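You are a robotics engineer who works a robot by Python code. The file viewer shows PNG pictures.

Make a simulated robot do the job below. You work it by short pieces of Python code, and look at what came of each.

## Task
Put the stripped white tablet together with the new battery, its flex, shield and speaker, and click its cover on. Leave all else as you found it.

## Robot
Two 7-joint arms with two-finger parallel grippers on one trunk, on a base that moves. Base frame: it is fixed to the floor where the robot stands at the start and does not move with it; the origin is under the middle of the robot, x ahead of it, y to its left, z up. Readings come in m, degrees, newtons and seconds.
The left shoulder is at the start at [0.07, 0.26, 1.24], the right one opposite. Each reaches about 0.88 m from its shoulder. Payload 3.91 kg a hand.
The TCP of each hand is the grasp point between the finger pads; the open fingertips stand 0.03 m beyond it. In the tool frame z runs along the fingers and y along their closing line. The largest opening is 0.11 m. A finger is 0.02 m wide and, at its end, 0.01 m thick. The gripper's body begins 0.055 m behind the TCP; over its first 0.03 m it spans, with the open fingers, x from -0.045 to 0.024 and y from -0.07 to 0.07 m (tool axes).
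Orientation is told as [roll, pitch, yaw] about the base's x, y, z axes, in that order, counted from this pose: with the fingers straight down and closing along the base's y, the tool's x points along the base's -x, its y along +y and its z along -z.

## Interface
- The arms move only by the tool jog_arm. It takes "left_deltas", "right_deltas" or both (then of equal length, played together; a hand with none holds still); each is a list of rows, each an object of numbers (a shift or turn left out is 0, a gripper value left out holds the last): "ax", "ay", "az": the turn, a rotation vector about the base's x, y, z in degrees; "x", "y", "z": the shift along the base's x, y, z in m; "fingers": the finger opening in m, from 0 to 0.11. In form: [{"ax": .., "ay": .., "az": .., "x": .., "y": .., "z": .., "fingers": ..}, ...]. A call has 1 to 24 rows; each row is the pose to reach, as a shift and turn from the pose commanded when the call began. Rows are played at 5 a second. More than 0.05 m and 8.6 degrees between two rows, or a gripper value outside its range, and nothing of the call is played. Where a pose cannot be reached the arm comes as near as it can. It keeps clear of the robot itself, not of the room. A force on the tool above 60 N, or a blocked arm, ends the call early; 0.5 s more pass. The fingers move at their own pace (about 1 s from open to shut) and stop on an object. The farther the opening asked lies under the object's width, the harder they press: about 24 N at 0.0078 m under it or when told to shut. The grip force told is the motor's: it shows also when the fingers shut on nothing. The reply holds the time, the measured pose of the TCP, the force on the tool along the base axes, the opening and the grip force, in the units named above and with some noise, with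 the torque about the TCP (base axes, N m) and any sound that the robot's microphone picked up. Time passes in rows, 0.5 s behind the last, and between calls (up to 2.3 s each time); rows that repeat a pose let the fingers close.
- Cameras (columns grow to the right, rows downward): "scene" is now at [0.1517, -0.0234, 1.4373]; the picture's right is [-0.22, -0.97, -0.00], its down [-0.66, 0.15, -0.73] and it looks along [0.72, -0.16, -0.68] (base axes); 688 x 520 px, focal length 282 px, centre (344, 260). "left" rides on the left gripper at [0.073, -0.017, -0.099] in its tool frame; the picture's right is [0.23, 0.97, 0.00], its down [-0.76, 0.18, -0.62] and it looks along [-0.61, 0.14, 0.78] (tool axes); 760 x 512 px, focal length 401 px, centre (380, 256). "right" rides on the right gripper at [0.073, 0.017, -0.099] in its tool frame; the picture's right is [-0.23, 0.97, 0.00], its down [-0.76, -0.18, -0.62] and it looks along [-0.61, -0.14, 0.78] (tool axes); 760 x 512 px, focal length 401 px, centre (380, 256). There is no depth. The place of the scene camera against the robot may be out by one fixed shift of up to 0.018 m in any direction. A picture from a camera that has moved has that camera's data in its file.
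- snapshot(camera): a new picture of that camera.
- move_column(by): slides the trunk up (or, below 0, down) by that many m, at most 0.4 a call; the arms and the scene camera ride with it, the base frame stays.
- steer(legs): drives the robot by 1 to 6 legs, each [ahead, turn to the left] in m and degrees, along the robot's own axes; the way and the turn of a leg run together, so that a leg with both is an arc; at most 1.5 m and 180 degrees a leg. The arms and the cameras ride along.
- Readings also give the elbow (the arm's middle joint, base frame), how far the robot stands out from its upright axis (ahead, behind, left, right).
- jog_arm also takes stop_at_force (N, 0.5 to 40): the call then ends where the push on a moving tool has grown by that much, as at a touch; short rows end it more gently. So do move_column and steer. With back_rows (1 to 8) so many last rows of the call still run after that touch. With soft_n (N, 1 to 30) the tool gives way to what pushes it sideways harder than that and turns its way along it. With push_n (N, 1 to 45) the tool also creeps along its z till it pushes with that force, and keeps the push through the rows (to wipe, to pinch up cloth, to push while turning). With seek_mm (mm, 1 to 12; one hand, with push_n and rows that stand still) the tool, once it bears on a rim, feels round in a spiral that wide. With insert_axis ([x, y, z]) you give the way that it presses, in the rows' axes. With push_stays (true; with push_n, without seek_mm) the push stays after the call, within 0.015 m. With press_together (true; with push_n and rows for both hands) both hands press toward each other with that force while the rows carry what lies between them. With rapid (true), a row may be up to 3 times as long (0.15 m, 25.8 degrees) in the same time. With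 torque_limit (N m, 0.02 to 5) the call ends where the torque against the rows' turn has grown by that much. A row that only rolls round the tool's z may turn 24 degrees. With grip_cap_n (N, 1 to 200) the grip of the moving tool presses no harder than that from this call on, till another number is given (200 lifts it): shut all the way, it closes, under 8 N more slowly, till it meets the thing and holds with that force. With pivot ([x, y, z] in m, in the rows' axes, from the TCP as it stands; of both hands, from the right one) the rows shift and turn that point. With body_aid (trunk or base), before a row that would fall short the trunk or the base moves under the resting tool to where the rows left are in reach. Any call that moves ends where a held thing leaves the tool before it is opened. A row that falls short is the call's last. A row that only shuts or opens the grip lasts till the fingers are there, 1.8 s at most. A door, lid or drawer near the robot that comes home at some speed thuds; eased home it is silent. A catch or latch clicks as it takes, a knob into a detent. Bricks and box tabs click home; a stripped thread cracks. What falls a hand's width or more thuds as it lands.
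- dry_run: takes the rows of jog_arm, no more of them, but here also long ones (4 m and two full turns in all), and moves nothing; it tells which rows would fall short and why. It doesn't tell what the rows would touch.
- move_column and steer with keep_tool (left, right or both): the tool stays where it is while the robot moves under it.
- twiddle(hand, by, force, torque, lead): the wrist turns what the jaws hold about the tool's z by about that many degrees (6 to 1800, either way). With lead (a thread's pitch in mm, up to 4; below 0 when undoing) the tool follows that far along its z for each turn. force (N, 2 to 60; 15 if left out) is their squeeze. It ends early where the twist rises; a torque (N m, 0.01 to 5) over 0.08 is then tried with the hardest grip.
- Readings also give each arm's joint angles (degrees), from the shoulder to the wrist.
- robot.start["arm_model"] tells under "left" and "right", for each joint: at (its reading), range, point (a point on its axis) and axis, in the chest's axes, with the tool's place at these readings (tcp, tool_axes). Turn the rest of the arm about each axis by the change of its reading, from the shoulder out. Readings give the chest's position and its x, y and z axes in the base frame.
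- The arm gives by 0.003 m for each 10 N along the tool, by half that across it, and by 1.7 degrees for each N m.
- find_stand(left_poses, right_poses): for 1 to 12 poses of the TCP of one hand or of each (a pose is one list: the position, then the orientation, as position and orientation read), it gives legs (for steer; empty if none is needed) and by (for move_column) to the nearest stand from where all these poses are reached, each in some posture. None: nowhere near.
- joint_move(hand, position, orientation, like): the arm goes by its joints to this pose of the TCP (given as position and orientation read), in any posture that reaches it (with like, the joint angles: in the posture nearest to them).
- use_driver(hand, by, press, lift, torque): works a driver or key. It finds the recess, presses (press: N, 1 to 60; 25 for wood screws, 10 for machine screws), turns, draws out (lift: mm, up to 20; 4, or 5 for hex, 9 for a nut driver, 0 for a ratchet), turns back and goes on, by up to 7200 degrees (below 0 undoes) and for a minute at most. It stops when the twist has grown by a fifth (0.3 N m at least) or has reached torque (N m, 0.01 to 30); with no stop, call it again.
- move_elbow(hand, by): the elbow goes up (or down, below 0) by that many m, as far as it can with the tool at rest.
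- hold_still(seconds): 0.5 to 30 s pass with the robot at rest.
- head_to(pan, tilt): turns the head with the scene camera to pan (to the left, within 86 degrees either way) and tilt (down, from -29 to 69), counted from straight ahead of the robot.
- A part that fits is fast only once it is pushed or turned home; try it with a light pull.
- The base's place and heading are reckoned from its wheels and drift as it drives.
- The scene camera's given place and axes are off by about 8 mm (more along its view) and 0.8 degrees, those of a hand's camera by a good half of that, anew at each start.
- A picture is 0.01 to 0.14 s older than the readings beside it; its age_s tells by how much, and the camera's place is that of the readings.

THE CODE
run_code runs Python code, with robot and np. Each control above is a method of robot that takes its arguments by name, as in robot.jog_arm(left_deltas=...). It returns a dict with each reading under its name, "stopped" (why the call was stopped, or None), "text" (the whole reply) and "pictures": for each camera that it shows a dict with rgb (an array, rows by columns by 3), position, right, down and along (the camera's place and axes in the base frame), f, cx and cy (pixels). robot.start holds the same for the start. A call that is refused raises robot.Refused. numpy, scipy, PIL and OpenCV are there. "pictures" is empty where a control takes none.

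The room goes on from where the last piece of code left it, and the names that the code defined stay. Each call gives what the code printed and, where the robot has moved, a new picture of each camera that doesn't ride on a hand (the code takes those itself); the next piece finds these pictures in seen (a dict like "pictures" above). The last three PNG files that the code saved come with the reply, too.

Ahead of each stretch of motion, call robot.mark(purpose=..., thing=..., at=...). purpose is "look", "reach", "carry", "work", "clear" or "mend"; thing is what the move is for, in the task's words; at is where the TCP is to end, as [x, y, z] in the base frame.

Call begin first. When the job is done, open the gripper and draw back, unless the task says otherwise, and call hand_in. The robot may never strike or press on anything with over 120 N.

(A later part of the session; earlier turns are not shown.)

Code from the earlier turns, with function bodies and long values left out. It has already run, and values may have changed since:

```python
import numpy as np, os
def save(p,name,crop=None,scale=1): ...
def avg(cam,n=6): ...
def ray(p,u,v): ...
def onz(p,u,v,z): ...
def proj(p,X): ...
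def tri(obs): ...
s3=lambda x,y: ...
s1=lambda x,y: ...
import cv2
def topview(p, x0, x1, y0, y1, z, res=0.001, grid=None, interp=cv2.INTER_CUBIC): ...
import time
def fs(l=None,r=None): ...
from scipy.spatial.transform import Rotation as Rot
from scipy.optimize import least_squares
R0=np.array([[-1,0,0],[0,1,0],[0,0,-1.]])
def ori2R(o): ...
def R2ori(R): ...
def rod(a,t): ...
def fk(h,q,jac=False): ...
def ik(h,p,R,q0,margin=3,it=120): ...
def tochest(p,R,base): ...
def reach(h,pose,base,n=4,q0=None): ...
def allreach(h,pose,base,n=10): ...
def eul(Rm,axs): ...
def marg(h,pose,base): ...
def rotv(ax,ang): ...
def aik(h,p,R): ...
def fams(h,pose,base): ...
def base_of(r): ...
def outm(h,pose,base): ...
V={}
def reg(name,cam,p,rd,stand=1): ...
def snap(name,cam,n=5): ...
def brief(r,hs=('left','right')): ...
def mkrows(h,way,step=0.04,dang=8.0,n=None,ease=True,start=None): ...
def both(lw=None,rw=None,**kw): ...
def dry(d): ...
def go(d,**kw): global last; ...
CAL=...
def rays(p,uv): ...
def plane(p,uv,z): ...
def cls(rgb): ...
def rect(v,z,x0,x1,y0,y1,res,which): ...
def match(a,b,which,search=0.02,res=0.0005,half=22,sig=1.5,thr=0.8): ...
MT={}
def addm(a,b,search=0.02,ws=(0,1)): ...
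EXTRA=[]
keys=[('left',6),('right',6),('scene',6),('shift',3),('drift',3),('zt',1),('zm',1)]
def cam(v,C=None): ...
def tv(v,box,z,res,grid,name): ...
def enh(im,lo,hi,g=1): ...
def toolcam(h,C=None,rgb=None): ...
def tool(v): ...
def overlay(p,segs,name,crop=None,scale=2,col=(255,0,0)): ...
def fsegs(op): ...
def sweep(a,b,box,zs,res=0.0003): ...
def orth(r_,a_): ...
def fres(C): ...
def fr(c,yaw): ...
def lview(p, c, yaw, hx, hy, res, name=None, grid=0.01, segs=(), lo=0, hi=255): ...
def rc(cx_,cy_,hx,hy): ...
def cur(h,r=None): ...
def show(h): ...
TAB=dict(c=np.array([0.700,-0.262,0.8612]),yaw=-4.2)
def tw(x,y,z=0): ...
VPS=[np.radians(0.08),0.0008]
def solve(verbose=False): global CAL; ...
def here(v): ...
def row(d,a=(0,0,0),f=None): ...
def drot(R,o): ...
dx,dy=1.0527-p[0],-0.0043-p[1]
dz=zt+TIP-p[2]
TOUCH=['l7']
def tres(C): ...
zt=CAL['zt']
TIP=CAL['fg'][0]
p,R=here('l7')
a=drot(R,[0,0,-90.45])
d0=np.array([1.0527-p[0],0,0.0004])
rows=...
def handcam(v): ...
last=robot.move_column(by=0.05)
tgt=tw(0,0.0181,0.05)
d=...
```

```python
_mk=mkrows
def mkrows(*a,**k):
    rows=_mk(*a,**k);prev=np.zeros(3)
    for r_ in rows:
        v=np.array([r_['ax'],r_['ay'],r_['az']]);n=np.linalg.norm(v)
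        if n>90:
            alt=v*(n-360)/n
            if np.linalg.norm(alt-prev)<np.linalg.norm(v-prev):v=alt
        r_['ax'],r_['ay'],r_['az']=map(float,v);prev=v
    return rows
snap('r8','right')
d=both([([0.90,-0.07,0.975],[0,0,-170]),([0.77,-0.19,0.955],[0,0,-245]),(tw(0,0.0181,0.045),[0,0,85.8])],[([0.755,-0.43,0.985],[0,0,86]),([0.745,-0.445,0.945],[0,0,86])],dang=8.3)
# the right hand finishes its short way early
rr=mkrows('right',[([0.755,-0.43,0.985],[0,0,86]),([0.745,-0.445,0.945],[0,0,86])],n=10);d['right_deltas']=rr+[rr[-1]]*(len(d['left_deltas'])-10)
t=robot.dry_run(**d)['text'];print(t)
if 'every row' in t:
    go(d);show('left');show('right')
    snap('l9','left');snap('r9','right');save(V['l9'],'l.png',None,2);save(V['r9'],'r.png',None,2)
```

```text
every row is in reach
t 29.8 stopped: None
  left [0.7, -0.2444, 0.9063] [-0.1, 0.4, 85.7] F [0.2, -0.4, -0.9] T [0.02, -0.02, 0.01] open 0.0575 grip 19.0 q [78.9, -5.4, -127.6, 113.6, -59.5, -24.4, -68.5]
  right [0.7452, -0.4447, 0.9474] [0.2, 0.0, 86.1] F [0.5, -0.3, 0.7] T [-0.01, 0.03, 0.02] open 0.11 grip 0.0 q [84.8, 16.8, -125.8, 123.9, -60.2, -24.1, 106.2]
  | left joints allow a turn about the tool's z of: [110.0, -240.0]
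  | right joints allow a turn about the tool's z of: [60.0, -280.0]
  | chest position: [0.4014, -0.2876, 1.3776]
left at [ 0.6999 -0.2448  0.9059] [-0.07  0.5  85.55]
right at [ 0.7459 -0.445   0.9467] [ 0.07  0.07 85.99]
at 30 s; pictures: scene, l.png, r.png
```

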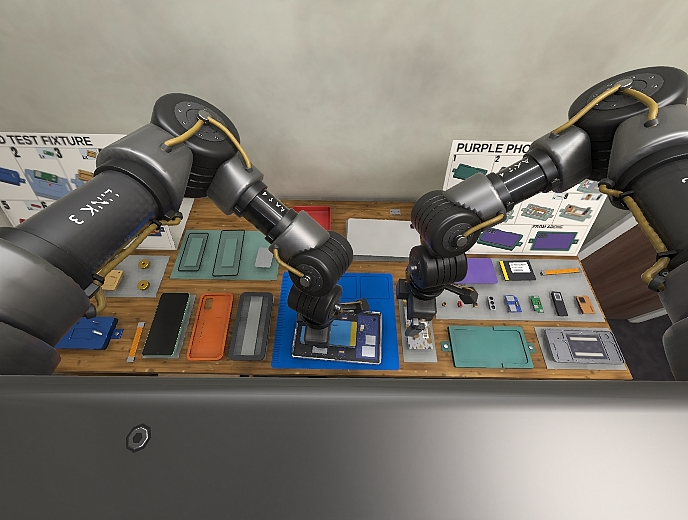

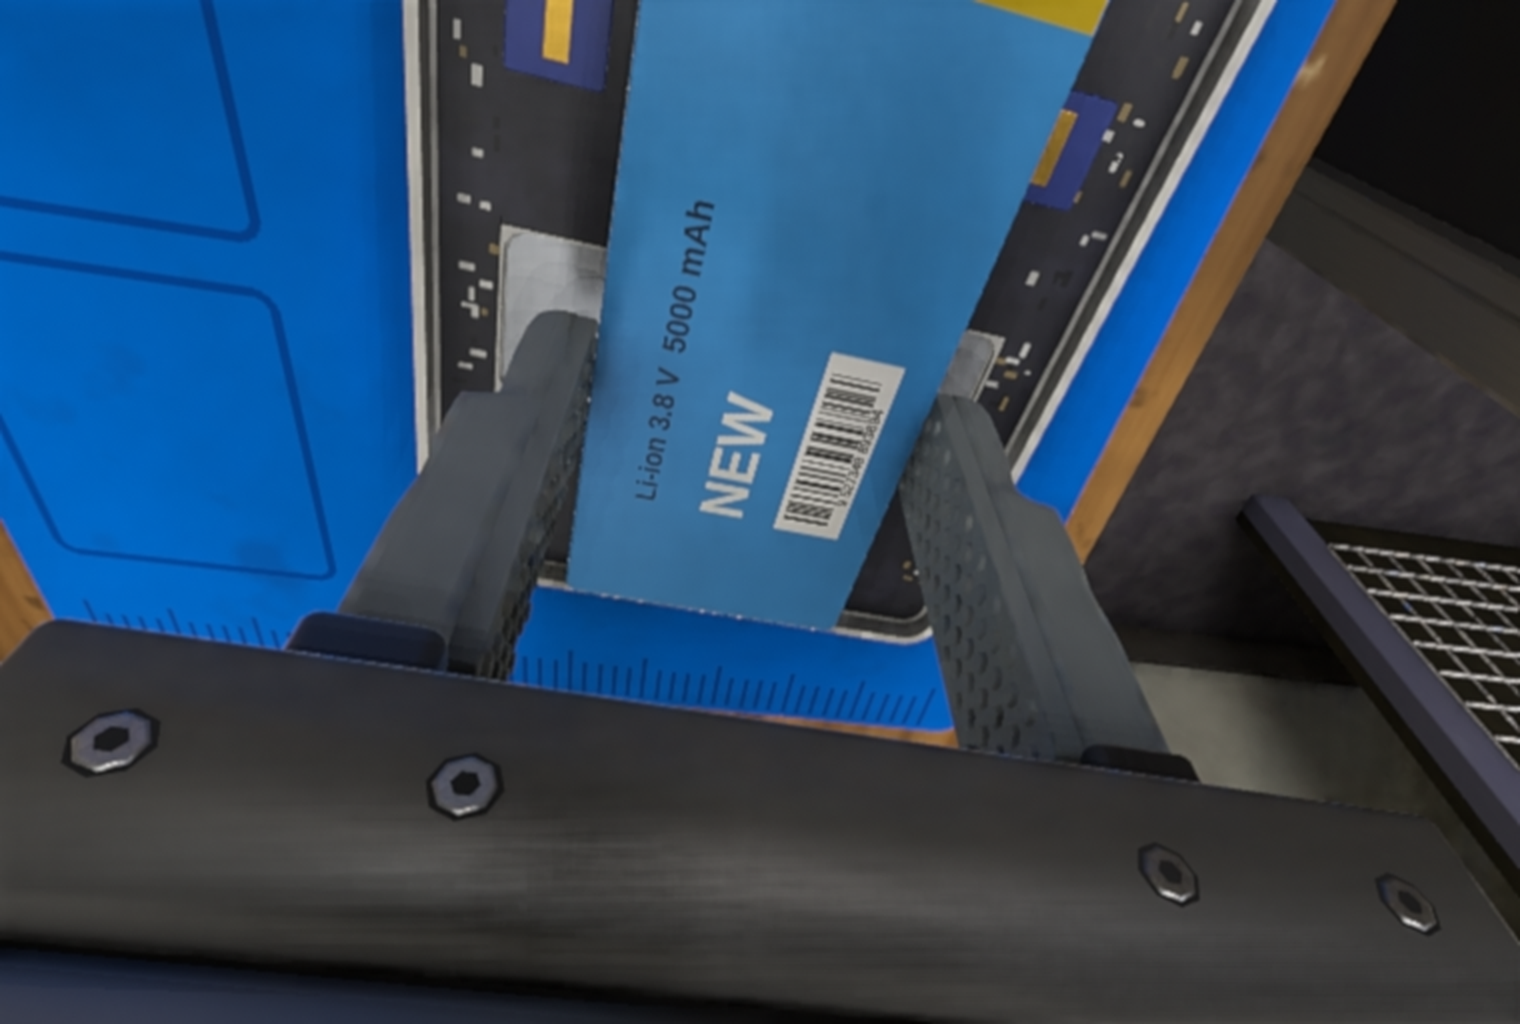

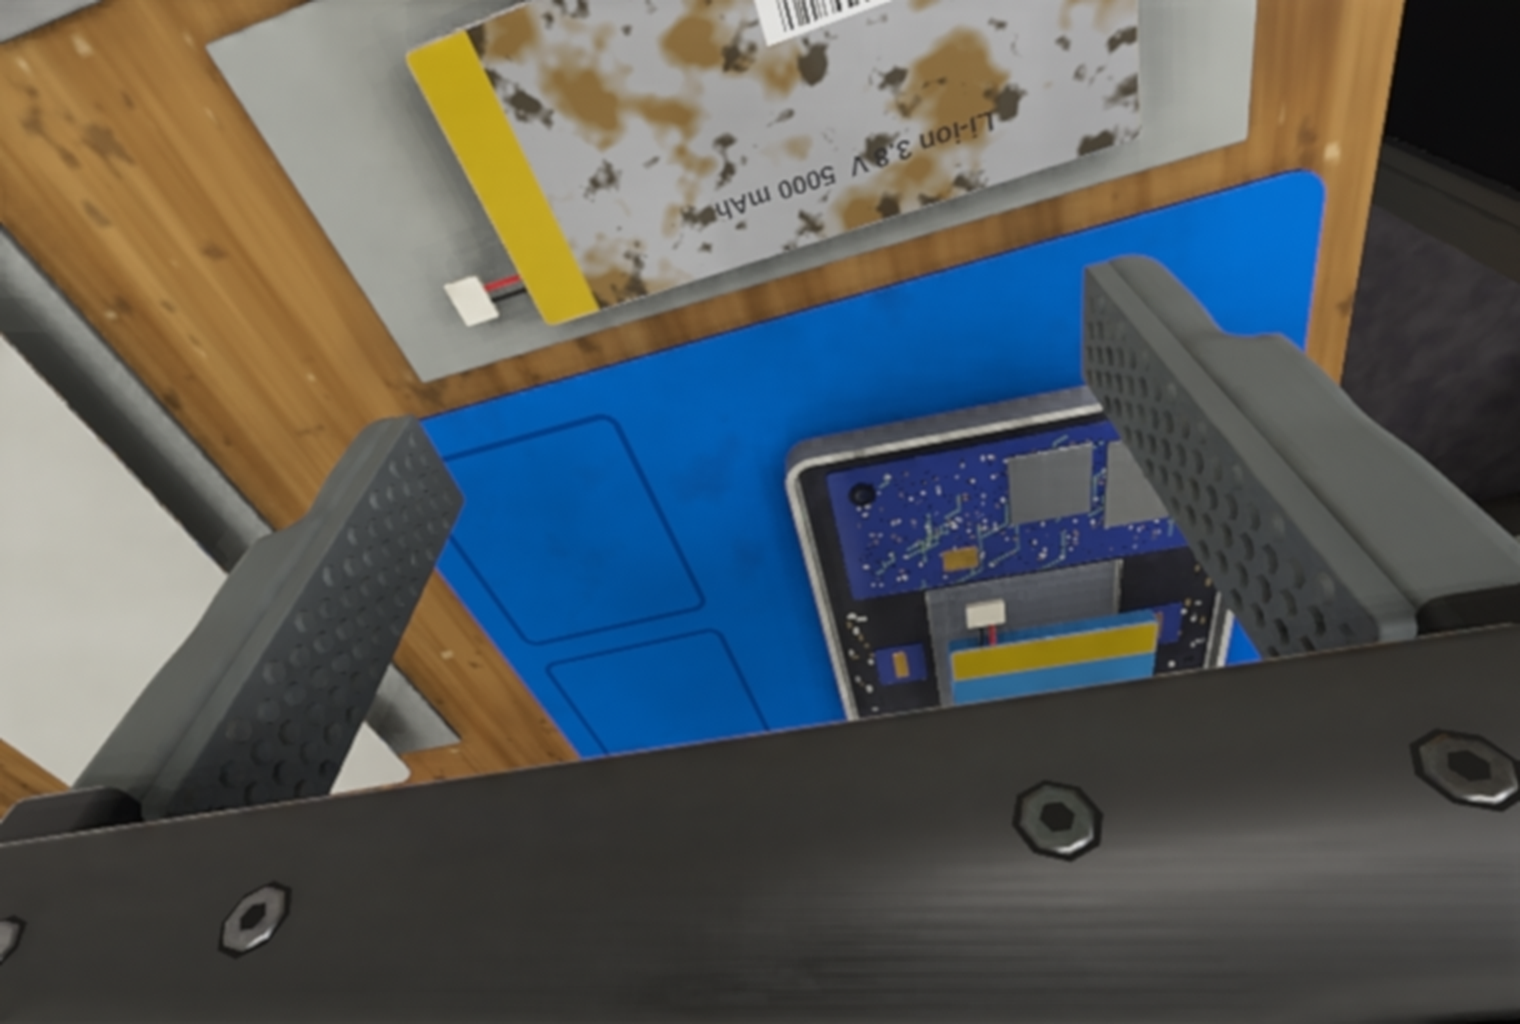

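```python
keys.append(('zd',1));CAL['zd']=CAL['zm']+0.0037
DP=[(53,y) for y in(72,60,48,34,22,12,0,-10,-21,-30,-40,-52)]+[(-53,y) for y in(66,56,40,27,18,8,-2,-12,-22,-32,-42,-52)]+[(47,5),(-47,5),(47,37),(-47,37),(46,-23),(46,-37),(-46,-23),(-46,-37),(28,-60),(-28,-60),(28,67),(-28,67)]
def patch(p,c,h,res,yaw=None):
    im=lview(p,c,TAB['yaw'] if yaw is None else yaw,h,h,res,grid=None).astype(np.float32);g=np.log(im.mean(2)+15)
    return cv2.GaussianBlur(g,(0,0),0.0005/res)
def matchD(a,b,search=0.003,res=0.0002,h=0.0052,thr=0.88,pts=None):
    ca,cb=cam(a),cam(b);ua=[];ub=[];D=[];_,ex,ey=fr([0,0,0],TAB['yaw'])
    for x,y in (pts or DP):
        c=tw(x*1e-3,y*1e-3);c[2]=CAL['zd']
        ok=all(12<proj(q,c)[0]<748 and 12<proj(q,c)[1]<420 for q in(ca,cb))
        if not ok:continue
        Tm=patch(ca,c,h,res);W=patch(cb,c,h+search,res)
        if Tm.std()<0.08: continue
        N=cv2.matchTemplate(W,Tm,cv2.TM_CCOEFF_NORMED);_,mx,_,(j,i)=cv2.minMaxLoc(N)
        if mx<thr or i in(0,N.shape[0]-1) or j in(0,N.shape[1]-1):continue
        di=(N[i-1,j]-N[i+1,j])/(2*(N[i-1,j]-2*mx+N[i+1,j])+1e-9);dj=(N[i,j-1]-N[i,j+1])/(2*(N[i,j-1]-2*mx+N[i,j+1])+1e-9)
        dd=(search-(i+di)*res)*ex+(search-(j+dj)*res)*ey
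        ua.append(proj(ca,c));ub.append(proj(cb,c+dd));D.append([x,y,dd@ex*1e3,dd@ey*1e3,mx])
    return np.array(ua),np.array(ub),np.array(D)
def addD(a,b,**k):
    ua,ub,D=matchD(a,b,**k)
    if len(ua)>=3: MT[(a,b,2)]=(ua,ub);print(a,b,len(ua),np.median(D[:,2:4],0).round(2),D[:,2:4].std(0).round(2))
    else: print(a,b,'few')
def solve(verbose=False):
    global CAL,zt,TIP
    vs=sorted({v for k in MT for v in k[:2]})
    def unpack(x):
        C={};i=0
        for k,n in keys: C[k]=x[i:i+n] if n>1 else x[i];i+=n
        C['vp']={v:x[i+6*j:i+6*j+6] for j,v in enumerate(vs)};return C
    x0=np.concatenate([np.atleast_1d(CAL[k]) for k,n in keys]+[CAL.get('vp',{}).get(v,np.zeros(6)) for v in vs])
    def parts(C):
        cs={v:cam(v,C) for v in vs};out={}
        for (a,b,w),(ua,ub) in MT.items():
            z=C[('zt','zm','zd')[w]];Pa=plane(cs[a],ua,z);Pb=plane(cs[b],ub,z)
            sa=np.linalg.norm(Pa-cs[a]['position'],axis=1)/cs[a]['f'];sb=np.linalg.norm(Pb-cs[b]['position'],axis=1)/cs[b]['f']
            out[(a,b,w)]=((Pa-Pb)[:,:2],0.25*np.hypot(sa,sb)[:,None]*max(1,np.sqrt(len(ua)/20)))
        return out
    def f(x):
        C=unpack(x);R_=[]
        for e,s in parts(C).values():
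            u=(e/s).ravel();R_.append(np.sign(u)*np.sqrt(4*np.log1p(u*u/4)))
        for h in('left','right'):R_+= [C[h][:3]/np.radians(0.4),C[h][3:]/0.004]
        R_+=[C['scene'][:3]/np.radians(0.7),C['scene'][3:]/0.008,C['shift']/0.01,C['drift']/0.03,[(C['zm']-C['zt']-0.002)/0.003,(C['zd']-C['zm']-0.004)/0.003]]
        for v in vs:R_+=[C['vp'][v][:3]/VPS[0],C['vp'][v][3:]/VPS[1]]
        for g in EXTRA:R_.append(np.ravel(g(C)))
        return np.concatenate(R_)
    s=least_squares(f,x0,x_scale=1e-3,max_nfev=12);CAL=unpack(s.x);zt=CAL['zt'];TIP=CAL['fg'][0]
    for h in('left','right'):print(h,'rot',np.degrees(CAL[h][:3]).round(2),'mm',(CAL[h][3:]*1e3).round(1),end=' | ')
    print('zt %.4f zm %.4f zd %.4f'%(CAL['zt'],CAL['zm'],CAL['zd']),'fg',CAL['fg'])
    if verbose:
        for k,(e,s_) in parts(CAL).items():
            if k[0] in verbose or k[1] in verbose:print(k,len(e),np.round(np.median(np.linalg.norm(e,axis=1))*1e3,2),end='; ')
        print([(v,np.degrees(CAL['vp'][v][:3]).round(2),(CAL['vp'][v][3:]*1e3).round(1)) for v in verbose if v in vs])
for a,b in [('l9','r5'),('l9','r4'),('r5','r4'),('r8','r5'),('r9','r5'),('l9','r8')]: addD(a,b)
for a,b in [('l9','r5'),('l9','r4'),('r8','r5'),('r9','r5'),('r9','r4'),('l9','r8')]: addm(a,b,0.005,ws=(1,))
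addm('r9','r4',0.005,ws=(0,))
t0=time.time();solve(['l9','r9']);print(time.time()-t0)
TAB['c'][2]=CAL['zd']
segs=[rc(0,0.0034,0.0298,0.0661),rc(0.0411,-0.0302,0.002,0.0062),rc(-0.0411,-0.0302,0.002,0.0062),rc(0,0.0212,0.049,0.018),rc(0.0177,-0.0744,0.005,0.004)]
lview(cam('r5'),TAB['c'],TAB['yaw'],0.07,0.13,0.00018,'a.png',segs=segs);lview(cam('l9'),TAB['c'],TAB['yaw'],0.07,0.13,0.00018,'b.png',segs=segs);
p,R=here('l9');print(p,R2ori(R))
```

```text
l9 r5 9 [-0.67  0.94] [0.07 0.27]
l9 r4 8 [-0.7   0.98] [0.15 0.45]
r5 r4 19 [-0.12  0.03] [0.21 0.14]
r8 r5 28 [-0.29  1.24] [0.11 0.16]
r9 r5 9 [-0.93  0.26] [0.11 0.33]
l9 r8 14 [-0.3  -0.19] [0.15 0.25]
left rot [-0.21  0.55 -0.22] mm [-1.1  0.9 -0.4] | right rot [-0.26 -0.09  0.25] mm [3.1 1.6 6.5] | zt 0.8566 zm 0.8585 zd 0.8626 fg [0.0232 0.0097 0.0012]
('l9', 'r5', 2) 9 0.09; ('l9', 'r4', 2) 8 0.17; ('r9', 'r5', 2) 9 0.15; ('l9', 'r8', 2) 14 0.13; ('l9', 'r5', 1) 8 0.08; ('l9', 'r4', 1) 11 0.14; ('r9', 'r5', 1) 10 0.13; ('r9', 'r4', 1) 9 0.06; ('l9', 'r8', 1) 21 0.12; ('r9', 'r4', 0) 13 0.12; [('l9', array([0.01, 0.  , 0.03]), array([-0.3,  0.4,  0. ])), ('r9', array([0.02, 0.03, 0.03]), array([-0.4,  0.8, -0.6]))]
4.729122877120972
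[ 0.6995 -0.2444  0.906 ] [-0.0711  0.4827 85.5848]
at 30 s; pictures: a.png, b.png
```

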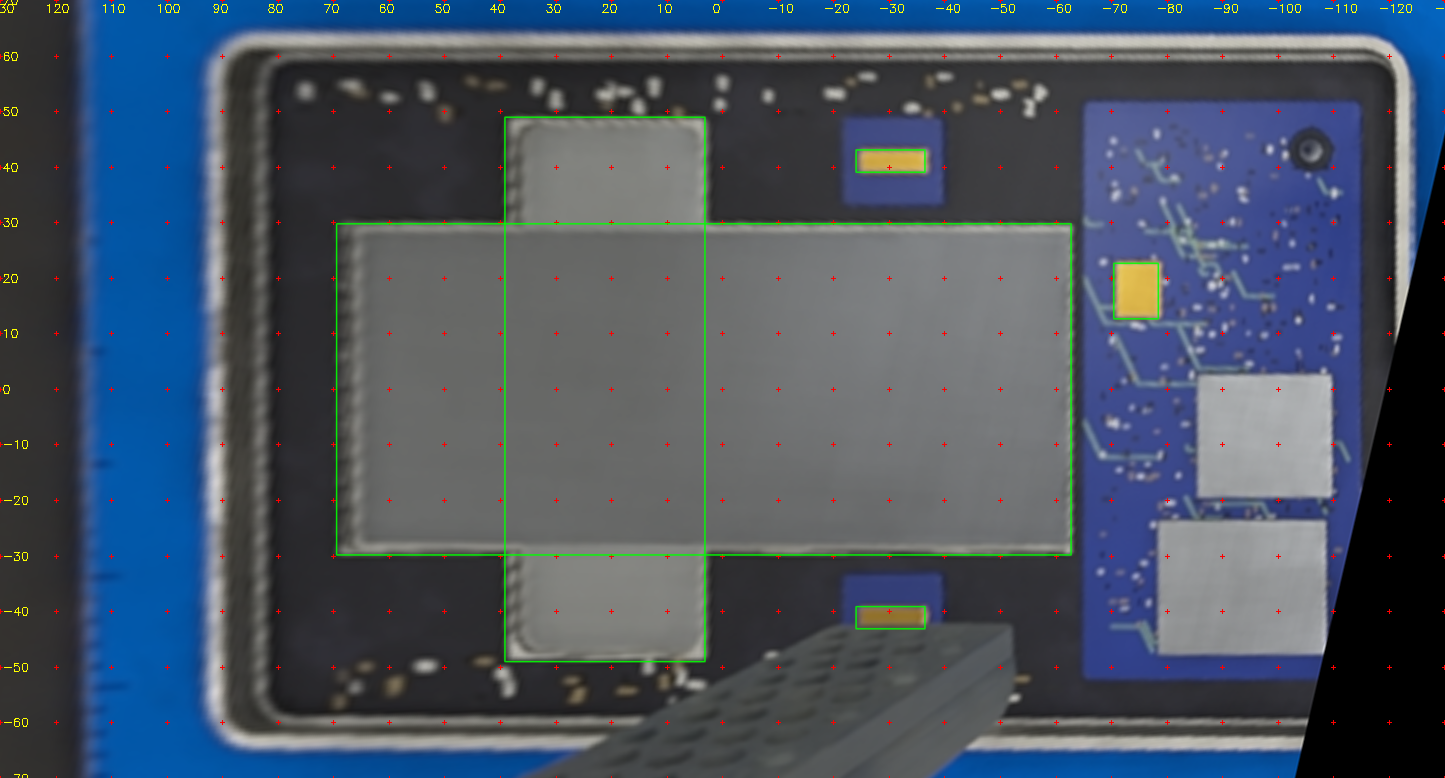

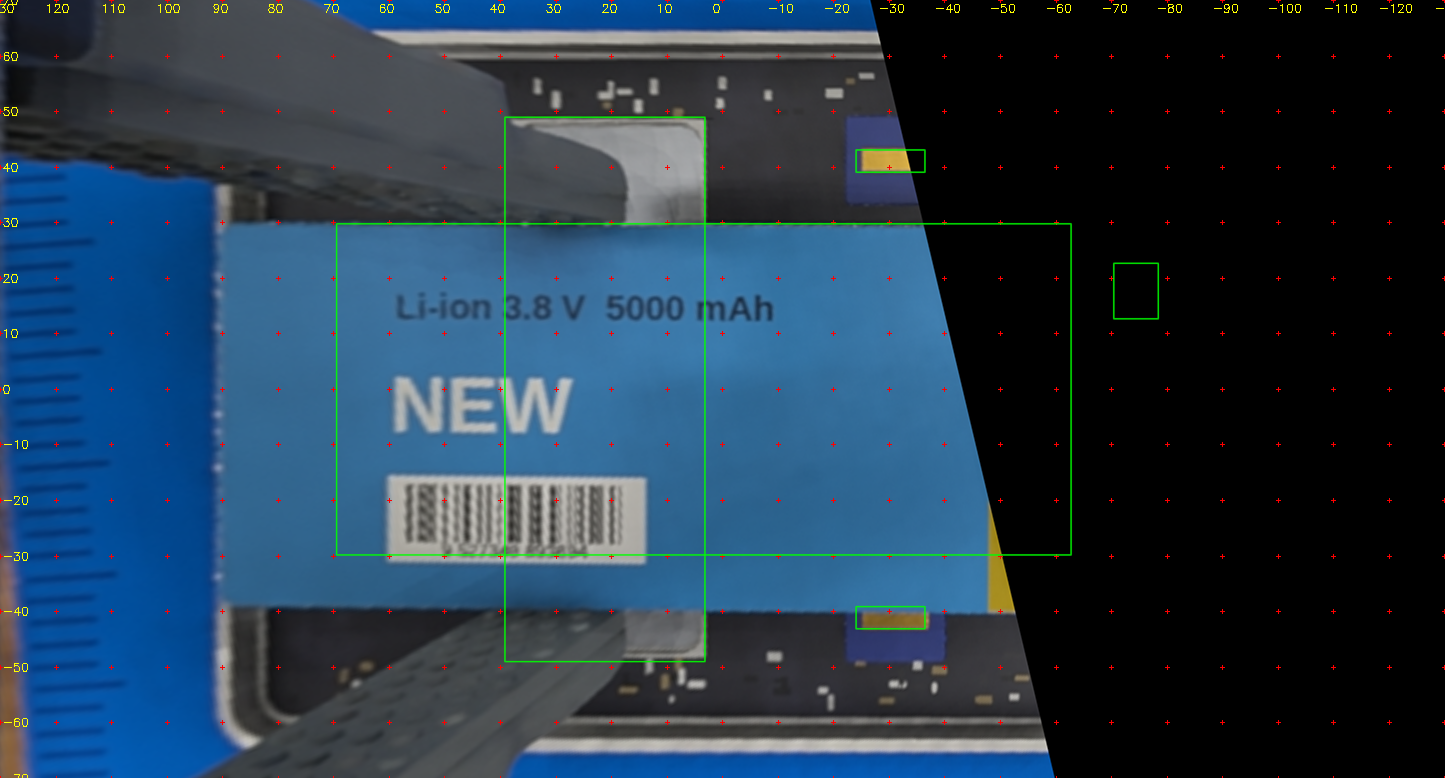

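```python
def tloc(P):
    c,ex,ey=fr(TAB['c'],TAB['yaw']);d=np.array(P)-c;return np.stack([d@ex,d@ey,d[...,2]],-1)
def to(v,P,o):
    p,R=here(v);return np.array(P)-p,drot(R,o)
def fix(v,refs=('r5','l9'),mat=True,s=0.003):
    for b in refs:
        addD(v,b,search=s)
        if mat:addm(v,b,0.005,ws=(1,))
    solve([v]);TAB['c'][2]=CAL['zd'];p,R=here(v);print('TCP in tablet frame mm',(tloc(p)*1e3).round(2),R2ori(R).round(2))
dd,a=to('l9',tw(0.0002,0.0175,0.0244+0.002),[0,0,85.8]);print(dd,a)
go(dict(left_deltas=[row(dd*[0.8,0.8,0.5],a),row(dd*[1,1,0.85],a),row(dd,a)]))
snap('l10','left');snap('r10','right');fix('l10');fix('r10',('r9',))
def batseg(v):
    p,R=here(v);f=lambda x,y,z:p+R@R0@np.array([x,y,z])
    return [[f(-0.0146+sx*0.0648,-0.0002+sy*0.0289,-TIP+0.0033) for sx,sy in((1,1),(1,-1),(-1,-1),(-1,1),(1,1))]]
print((tloc(batseg('l10')[0])*1e3).round(1))
wl=[[tw(0.0002+x,0.0029+y) for x,y in rc(0,0,0.0298,0.0661)]]
overlay(cam('r10'),batseg('l10')+wl,'a.png',(420,240,640,380),6);overlay(cam('l10'),batseg('l10')+wl,'b.png',(200,0,640,360),3);
```

```text
[ 0.002  -0.0002 -0.017 ] [0.4867 0.0346 0.2149]
t 30.9 stopped: None
  left [0.7036, -0.2447, 0.8902] [0.1, -0.1, 85.6] F [-0.3, 0.7, -1.8] T [0.01, -0.01, 0.02] open 0.0575 grip 18.9 q [76.2, -4.7, -127.3, 110.2, -60.0, -24.9, -71.6]
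  | left joints allow a turn about the tool's z of: [100.0, -250.0]
  | chest position: [0.4011, -0.2857, 1.376]
l10 r5 9 [-0.77  0.84] [0.24 0.3 ]
l10 l9 17 [-0.28  0.85] [0.45 0.33]
left rot [-0.2   0.55 -0.23] mm [-1.1  1.  -0.3] | right rot [-0.27 -0.08  0.25] mm [3.1 1.6 6.5] | zt 0.8567 zm 0.8586 zd 0.8627 fg [0.0232 0.0097 0.0011]
('l10', 'r5', 2) 9 0.08; ('l10', 'r5', 1) 5 0.02; ('l10', 'l9', 2) 17 0.05; ('l10', 'l9', 1) 5 0.06; [('l10', array([-0.01,  0.01,  0.02]), array([-0.4,  1. , -0.6]))]
TCP in tablet frame mm [ 2.2  17.24 26.77] [-0.07 -0.03 85.65]
r10 r9 16 [-0.34  0.23] [0.24 0.07]
left rot [-0.2   0.56 -0.23] mm [-1.1  1.  -0.3] | right rot [-0.27 -0.08  0.25] mm [3.  1.7 6.6] | zt 0.8567 zm 0.8586 zd 0.8627 fg [0.0232 0.0096 0.0011]
('r10', 'r9', 2) 16 0.09; ('r10', 'r9', 1) 12 0.07; [('r10', array([0.01, 0.01, 0.02]), array([-0.3,  0.7, -0.5]))]
TCP in tablet frame mm [  58.67 -178.4    83.53] [ 0.08  0.06 86.  ]
[[-26.3  67.4   6.9]
 [ 31.5  67.3   7. ]
 [ 31.1 -62.3   6.9]
 [-26.7 -62.2   6.8]
 [-26.3  67.4   6.9]]
at 31 s; pictures: scene, a.png, b.png
```

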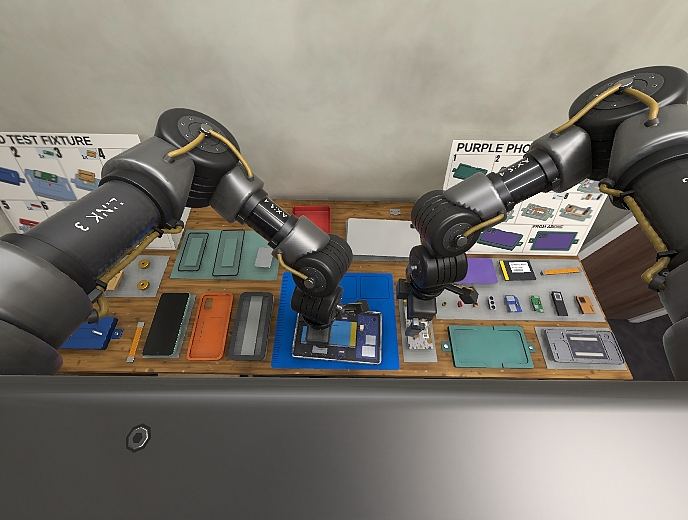

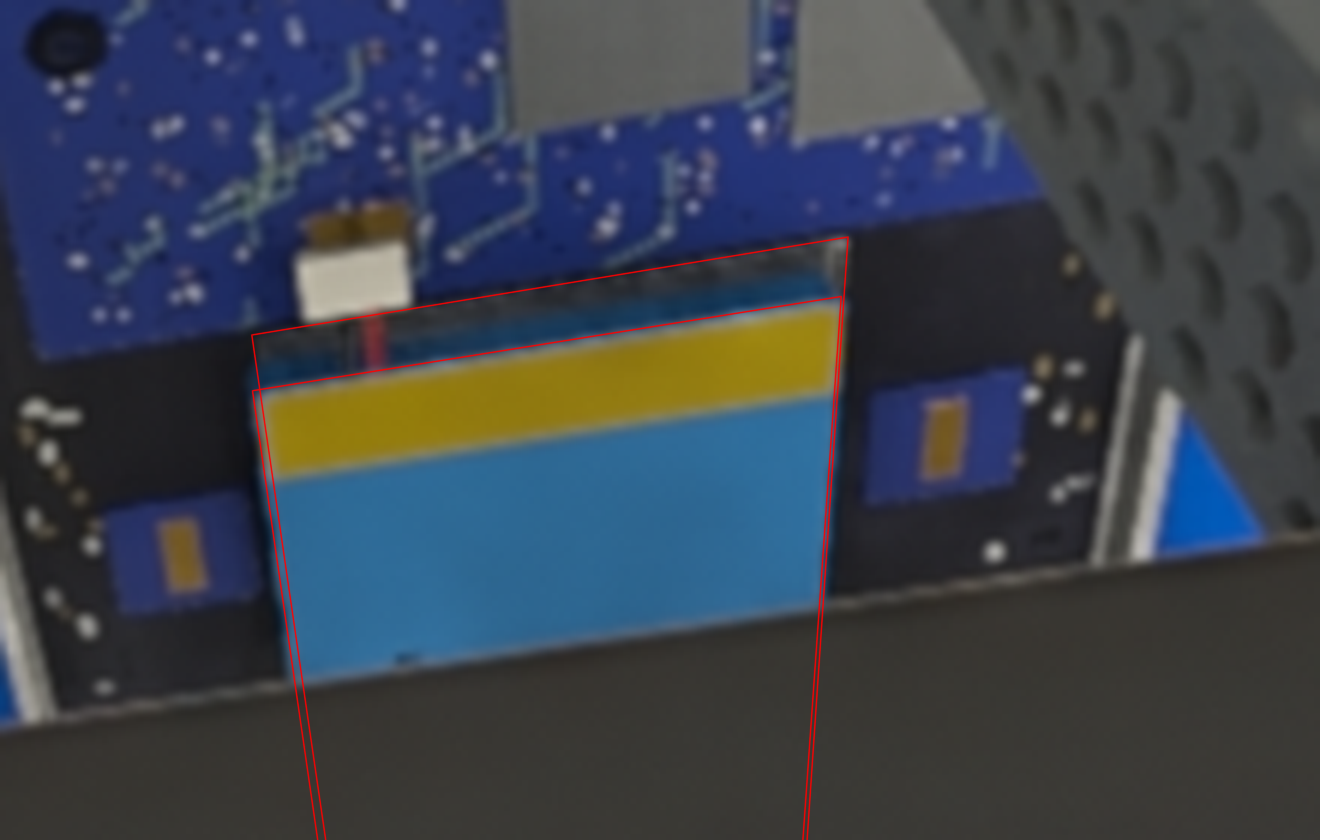

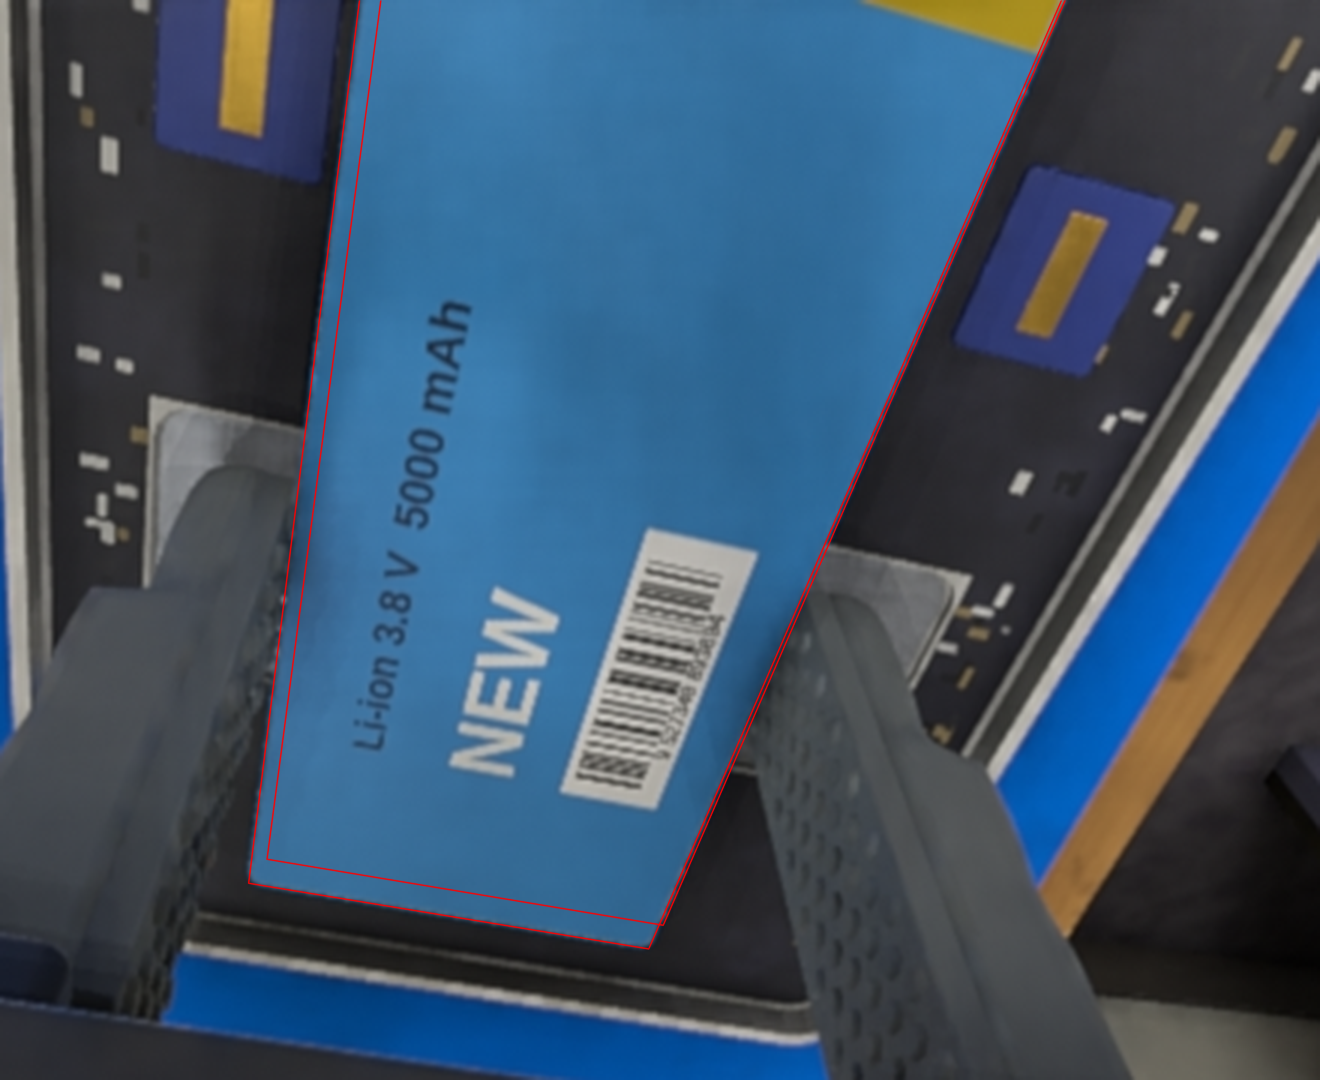

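```python
dd,a=to('l10',tw(0.0001,0.0175,0.0268),[0,0,85.8]);print(dd,a)
rows=[row(dd+[0,0,-0.0003],a),row(dd+[0,0,-0.0008],a)]+[row(dd+[0,0,-0.0008-0.0008*k],a) for k in range(1,11)]
go(dict(left_deltas=rows),stop_at_force=4)
snap('l11','left');snap('r11','right');fix('l11',('r5','l10'));fix('r11',('r9',))
print((tloc(batseg('l11')[0])*1e3).round(1))
overlay(cam('r11'),batseg('l11'),'a.png',(420,240,640,380),6);overlay(cam('l11'),batseg('l11'),'b.png',(200,0,640,360),3);
```

```text
[-0.0021  0.0005  0.    ] [-0.023   0.0761  0.1533]
t 33.6 stopped: stopped in row 11 (left hand): the force on the tool changed by as much as was asked; the commanded pose now lies on the row's line, as far along as the tool got
  left [0.7019, -0.2448, 0.8842] [0.3, -0.2, 86.2] F [-0.3, 0.4, 1.1] T [0.06, 0.07, -0.03] open 0.0575 grip 19.3 q [75.5, -4.7, -127.5, 109.7, -59.9, -25.1, -71.5]
  | left joints allow a turn about the tool's z of: [100.0, -250.0]
  | chest position: [0.4009, -0.286, 1.3759]
  | heard: snap
  | stopped in row 11 (left hand): the force on the tool changed by as much as was asked; the commanded pose now lies on the row's line, as far along as the tool got
l11 r5 10 [0.32 0.64] [0.29 0.79]
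l11 l10 18 [0.05 0.63] [0.2  0.18]
left rot [-0.21  0.54 -0.24] mm [-1.1  1.  -0.3] | right rot [-0.26 -0.07  0.25] mm [3.  1.7 6.6] | zt 0.8566 zm 0.8586 zd 0.8626 fg [0.0232 0.0096 0.0011]
('l11', 'r5', 2) 10 0.12; ('l11', 'l10', 2) 18 0.04; ('l11', 'l10', 1) 4 0.19; [('l11', array([ 0.07, -0.08, -0.01]), array([0. , 0.2, 0.4]))]
TCP in tablet frame mm [ 0.06 17.27 22.43] [ 0.15 -0.23 86.19]
r11 r9 15 [-0.17 -0.03] [0.21 0.21]
left rot [-0.21  0.54 -0.24] mm [-1.1  1.  -0.3] | right rot [-0.26 -0.07  0.24] mm [3.  1.7 6.6] | zt 0.8566 zm 0.8586 zd 0.8627 fg [0.0231 0.0096 0.0011]
('r11', 'r9', 2) 15 0.11; ('r11', 'r9', 1) 12 0.08; [('r11', array([0.02, 0.01, 0.04]), array([-0.2,  0.6, -0.6]))]
TCP in tablet frame mm [  58.59 -178.72   83.35] [ 0.08  0.04 86.02]
[[-29.   67.3   2.9]
 [ 28.8  67.7   2.7]
 [ 29.7 -61.9   2.2]
 [-28.1 -62.3   2.4]
 [-29.   67.3   2.9]]
at 34 s; pictures: scene, a.png, b.png
```

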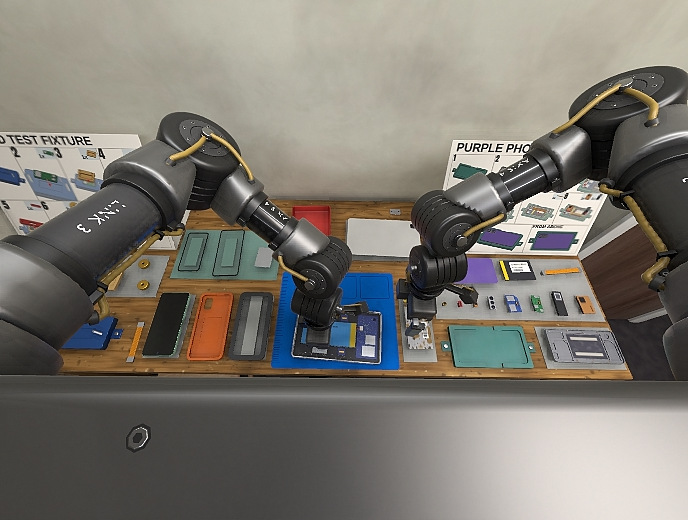

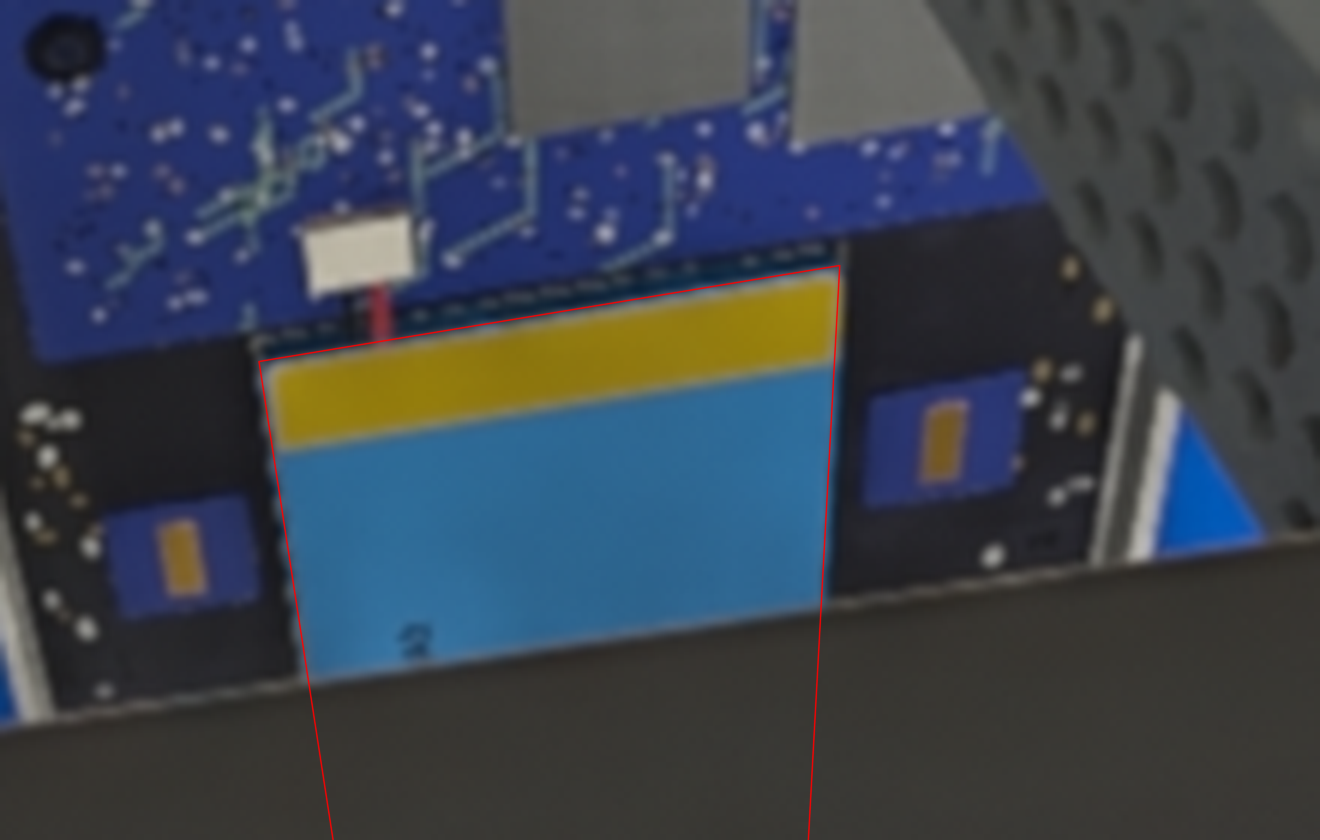

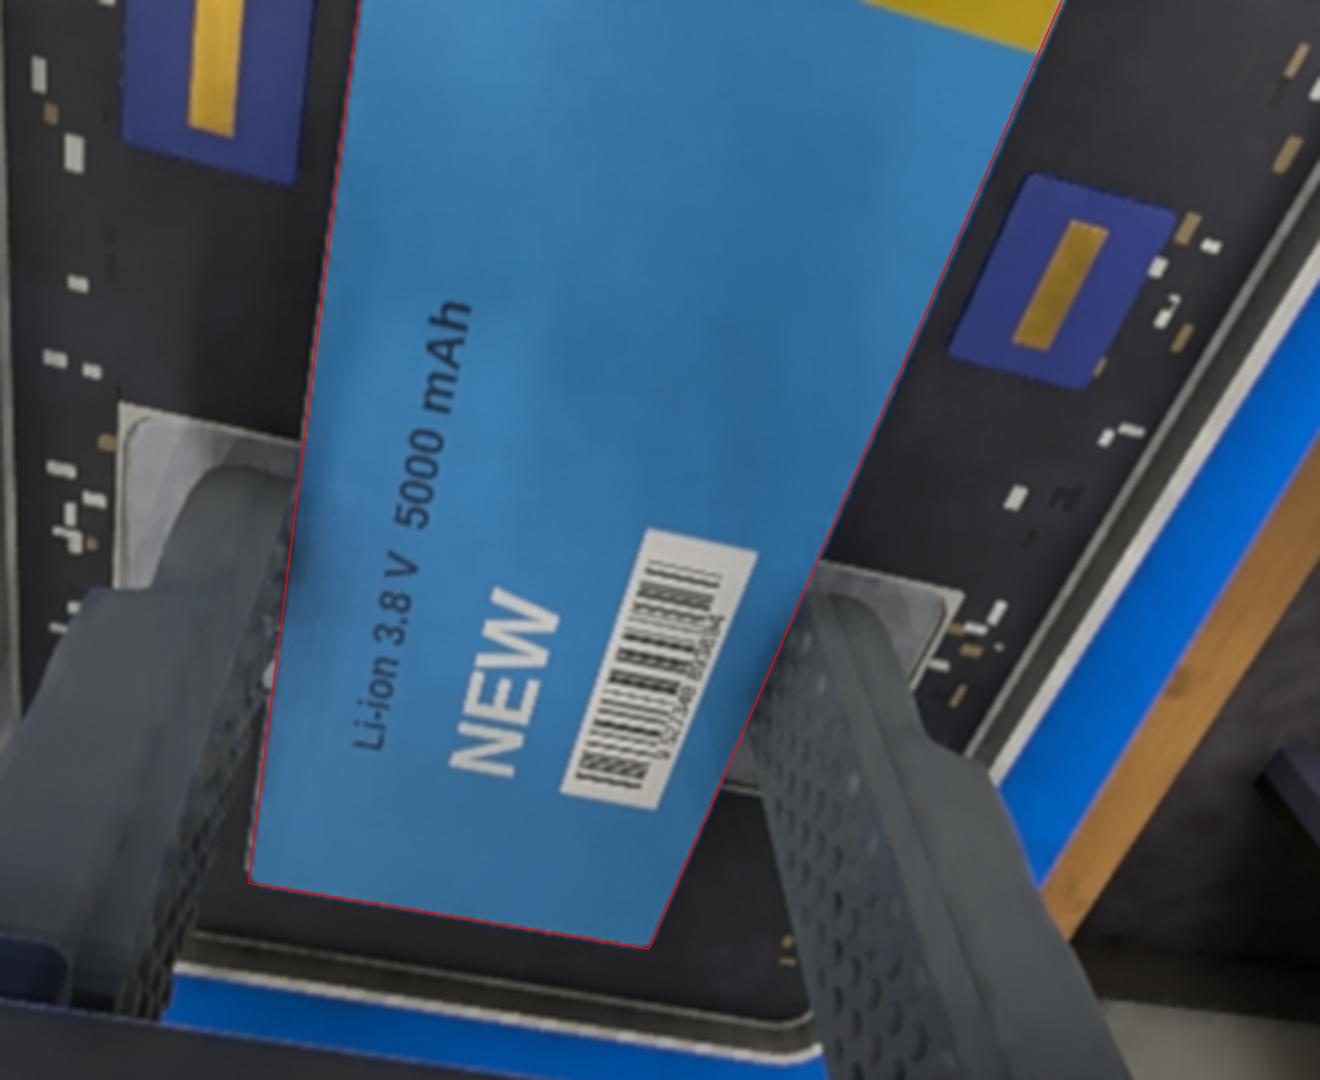

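```python
pL,RL=cur('left')
def pad(rows,n,pre=0):
    rows=[row([0,0,0])]*pre+rows;return rows+[rows[-1]]*(n-len(rows))
lr=[row([0,0,0],f=0.066),row([0,0,0.008],f=0.066)]+mkrows('left',[(pL+[0.003,0.004,0.04],[0,0,88],0.066),([0.76,-0.13,0.95],[0,0,118],0.05),([0.775,0.0,0.955],[0,0,148],0.04),([0.735,0.13,0.95],[0,0,172],0.04),([0.685,0.205,0.935],[0,0,182],0.04)],step=0.04)
rr=mkrows('right',[(tw(0.024,-0.095,0.06),[0,0,85.8],0.0),(tw(0.0177,-0.0755,0.038),[0,0,85.8],0.0)],step=0.025)
n=len(lr);print(n,len(rr))
d=dict(left_deltas=lr,right_deltas=pad(rr,n,7));t=robot.dry_run(**d)['text'];print(t)
if 'every row' in t:
    robot.mark(purpose='reach',thing='flex',at=[0.685,0.205,0.935])
    go(d);show('left');show('right')
    snap('l12','left');snap('r12','right');save(V['l12'],'l.png',None,2);save(V['r12'],'r.png',None,2)
```

```text
18 6
every row is in reach
t 38.0 stopped: None
  left [0.6833, 0.2049, 0.9326] [0.0, -0.2, -178.4] F [0.1, -1.1, 0.2] T [-0.01, 0.03, 0.0] open 0.0402 grip 0.2 q [79.7, 80.2, -122.6, 118.9, -51.7, -20.7, -56.6]
  right [0.7095, -0.3352, 0.9011] [0.1, 0.1, 86.1] F [0.3, -0.3, -0.8] T [-0.01, 0.06, 0.0] open 0.0002 grip 18.5 q [76.8, -1.8, -124.3, 112.5, -62.9, -24.7, 116.3]
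  | left joints allow a turn about the tool's z of: [110.0, -230.0]
  | right joints allow a turn about the tool's z of: [60.0, -290.0]
  | chest position: [0.4011, -0.2864, 1.3735]
left at [0.6845 0.2046 0.9333] [   0.02    0.03 -178.46]
right at [ 0.7103 -0.3359  0.8999] [ 0.23  0.11 86.03]
at 38 s; pictures: scene, l.png, r.png
```

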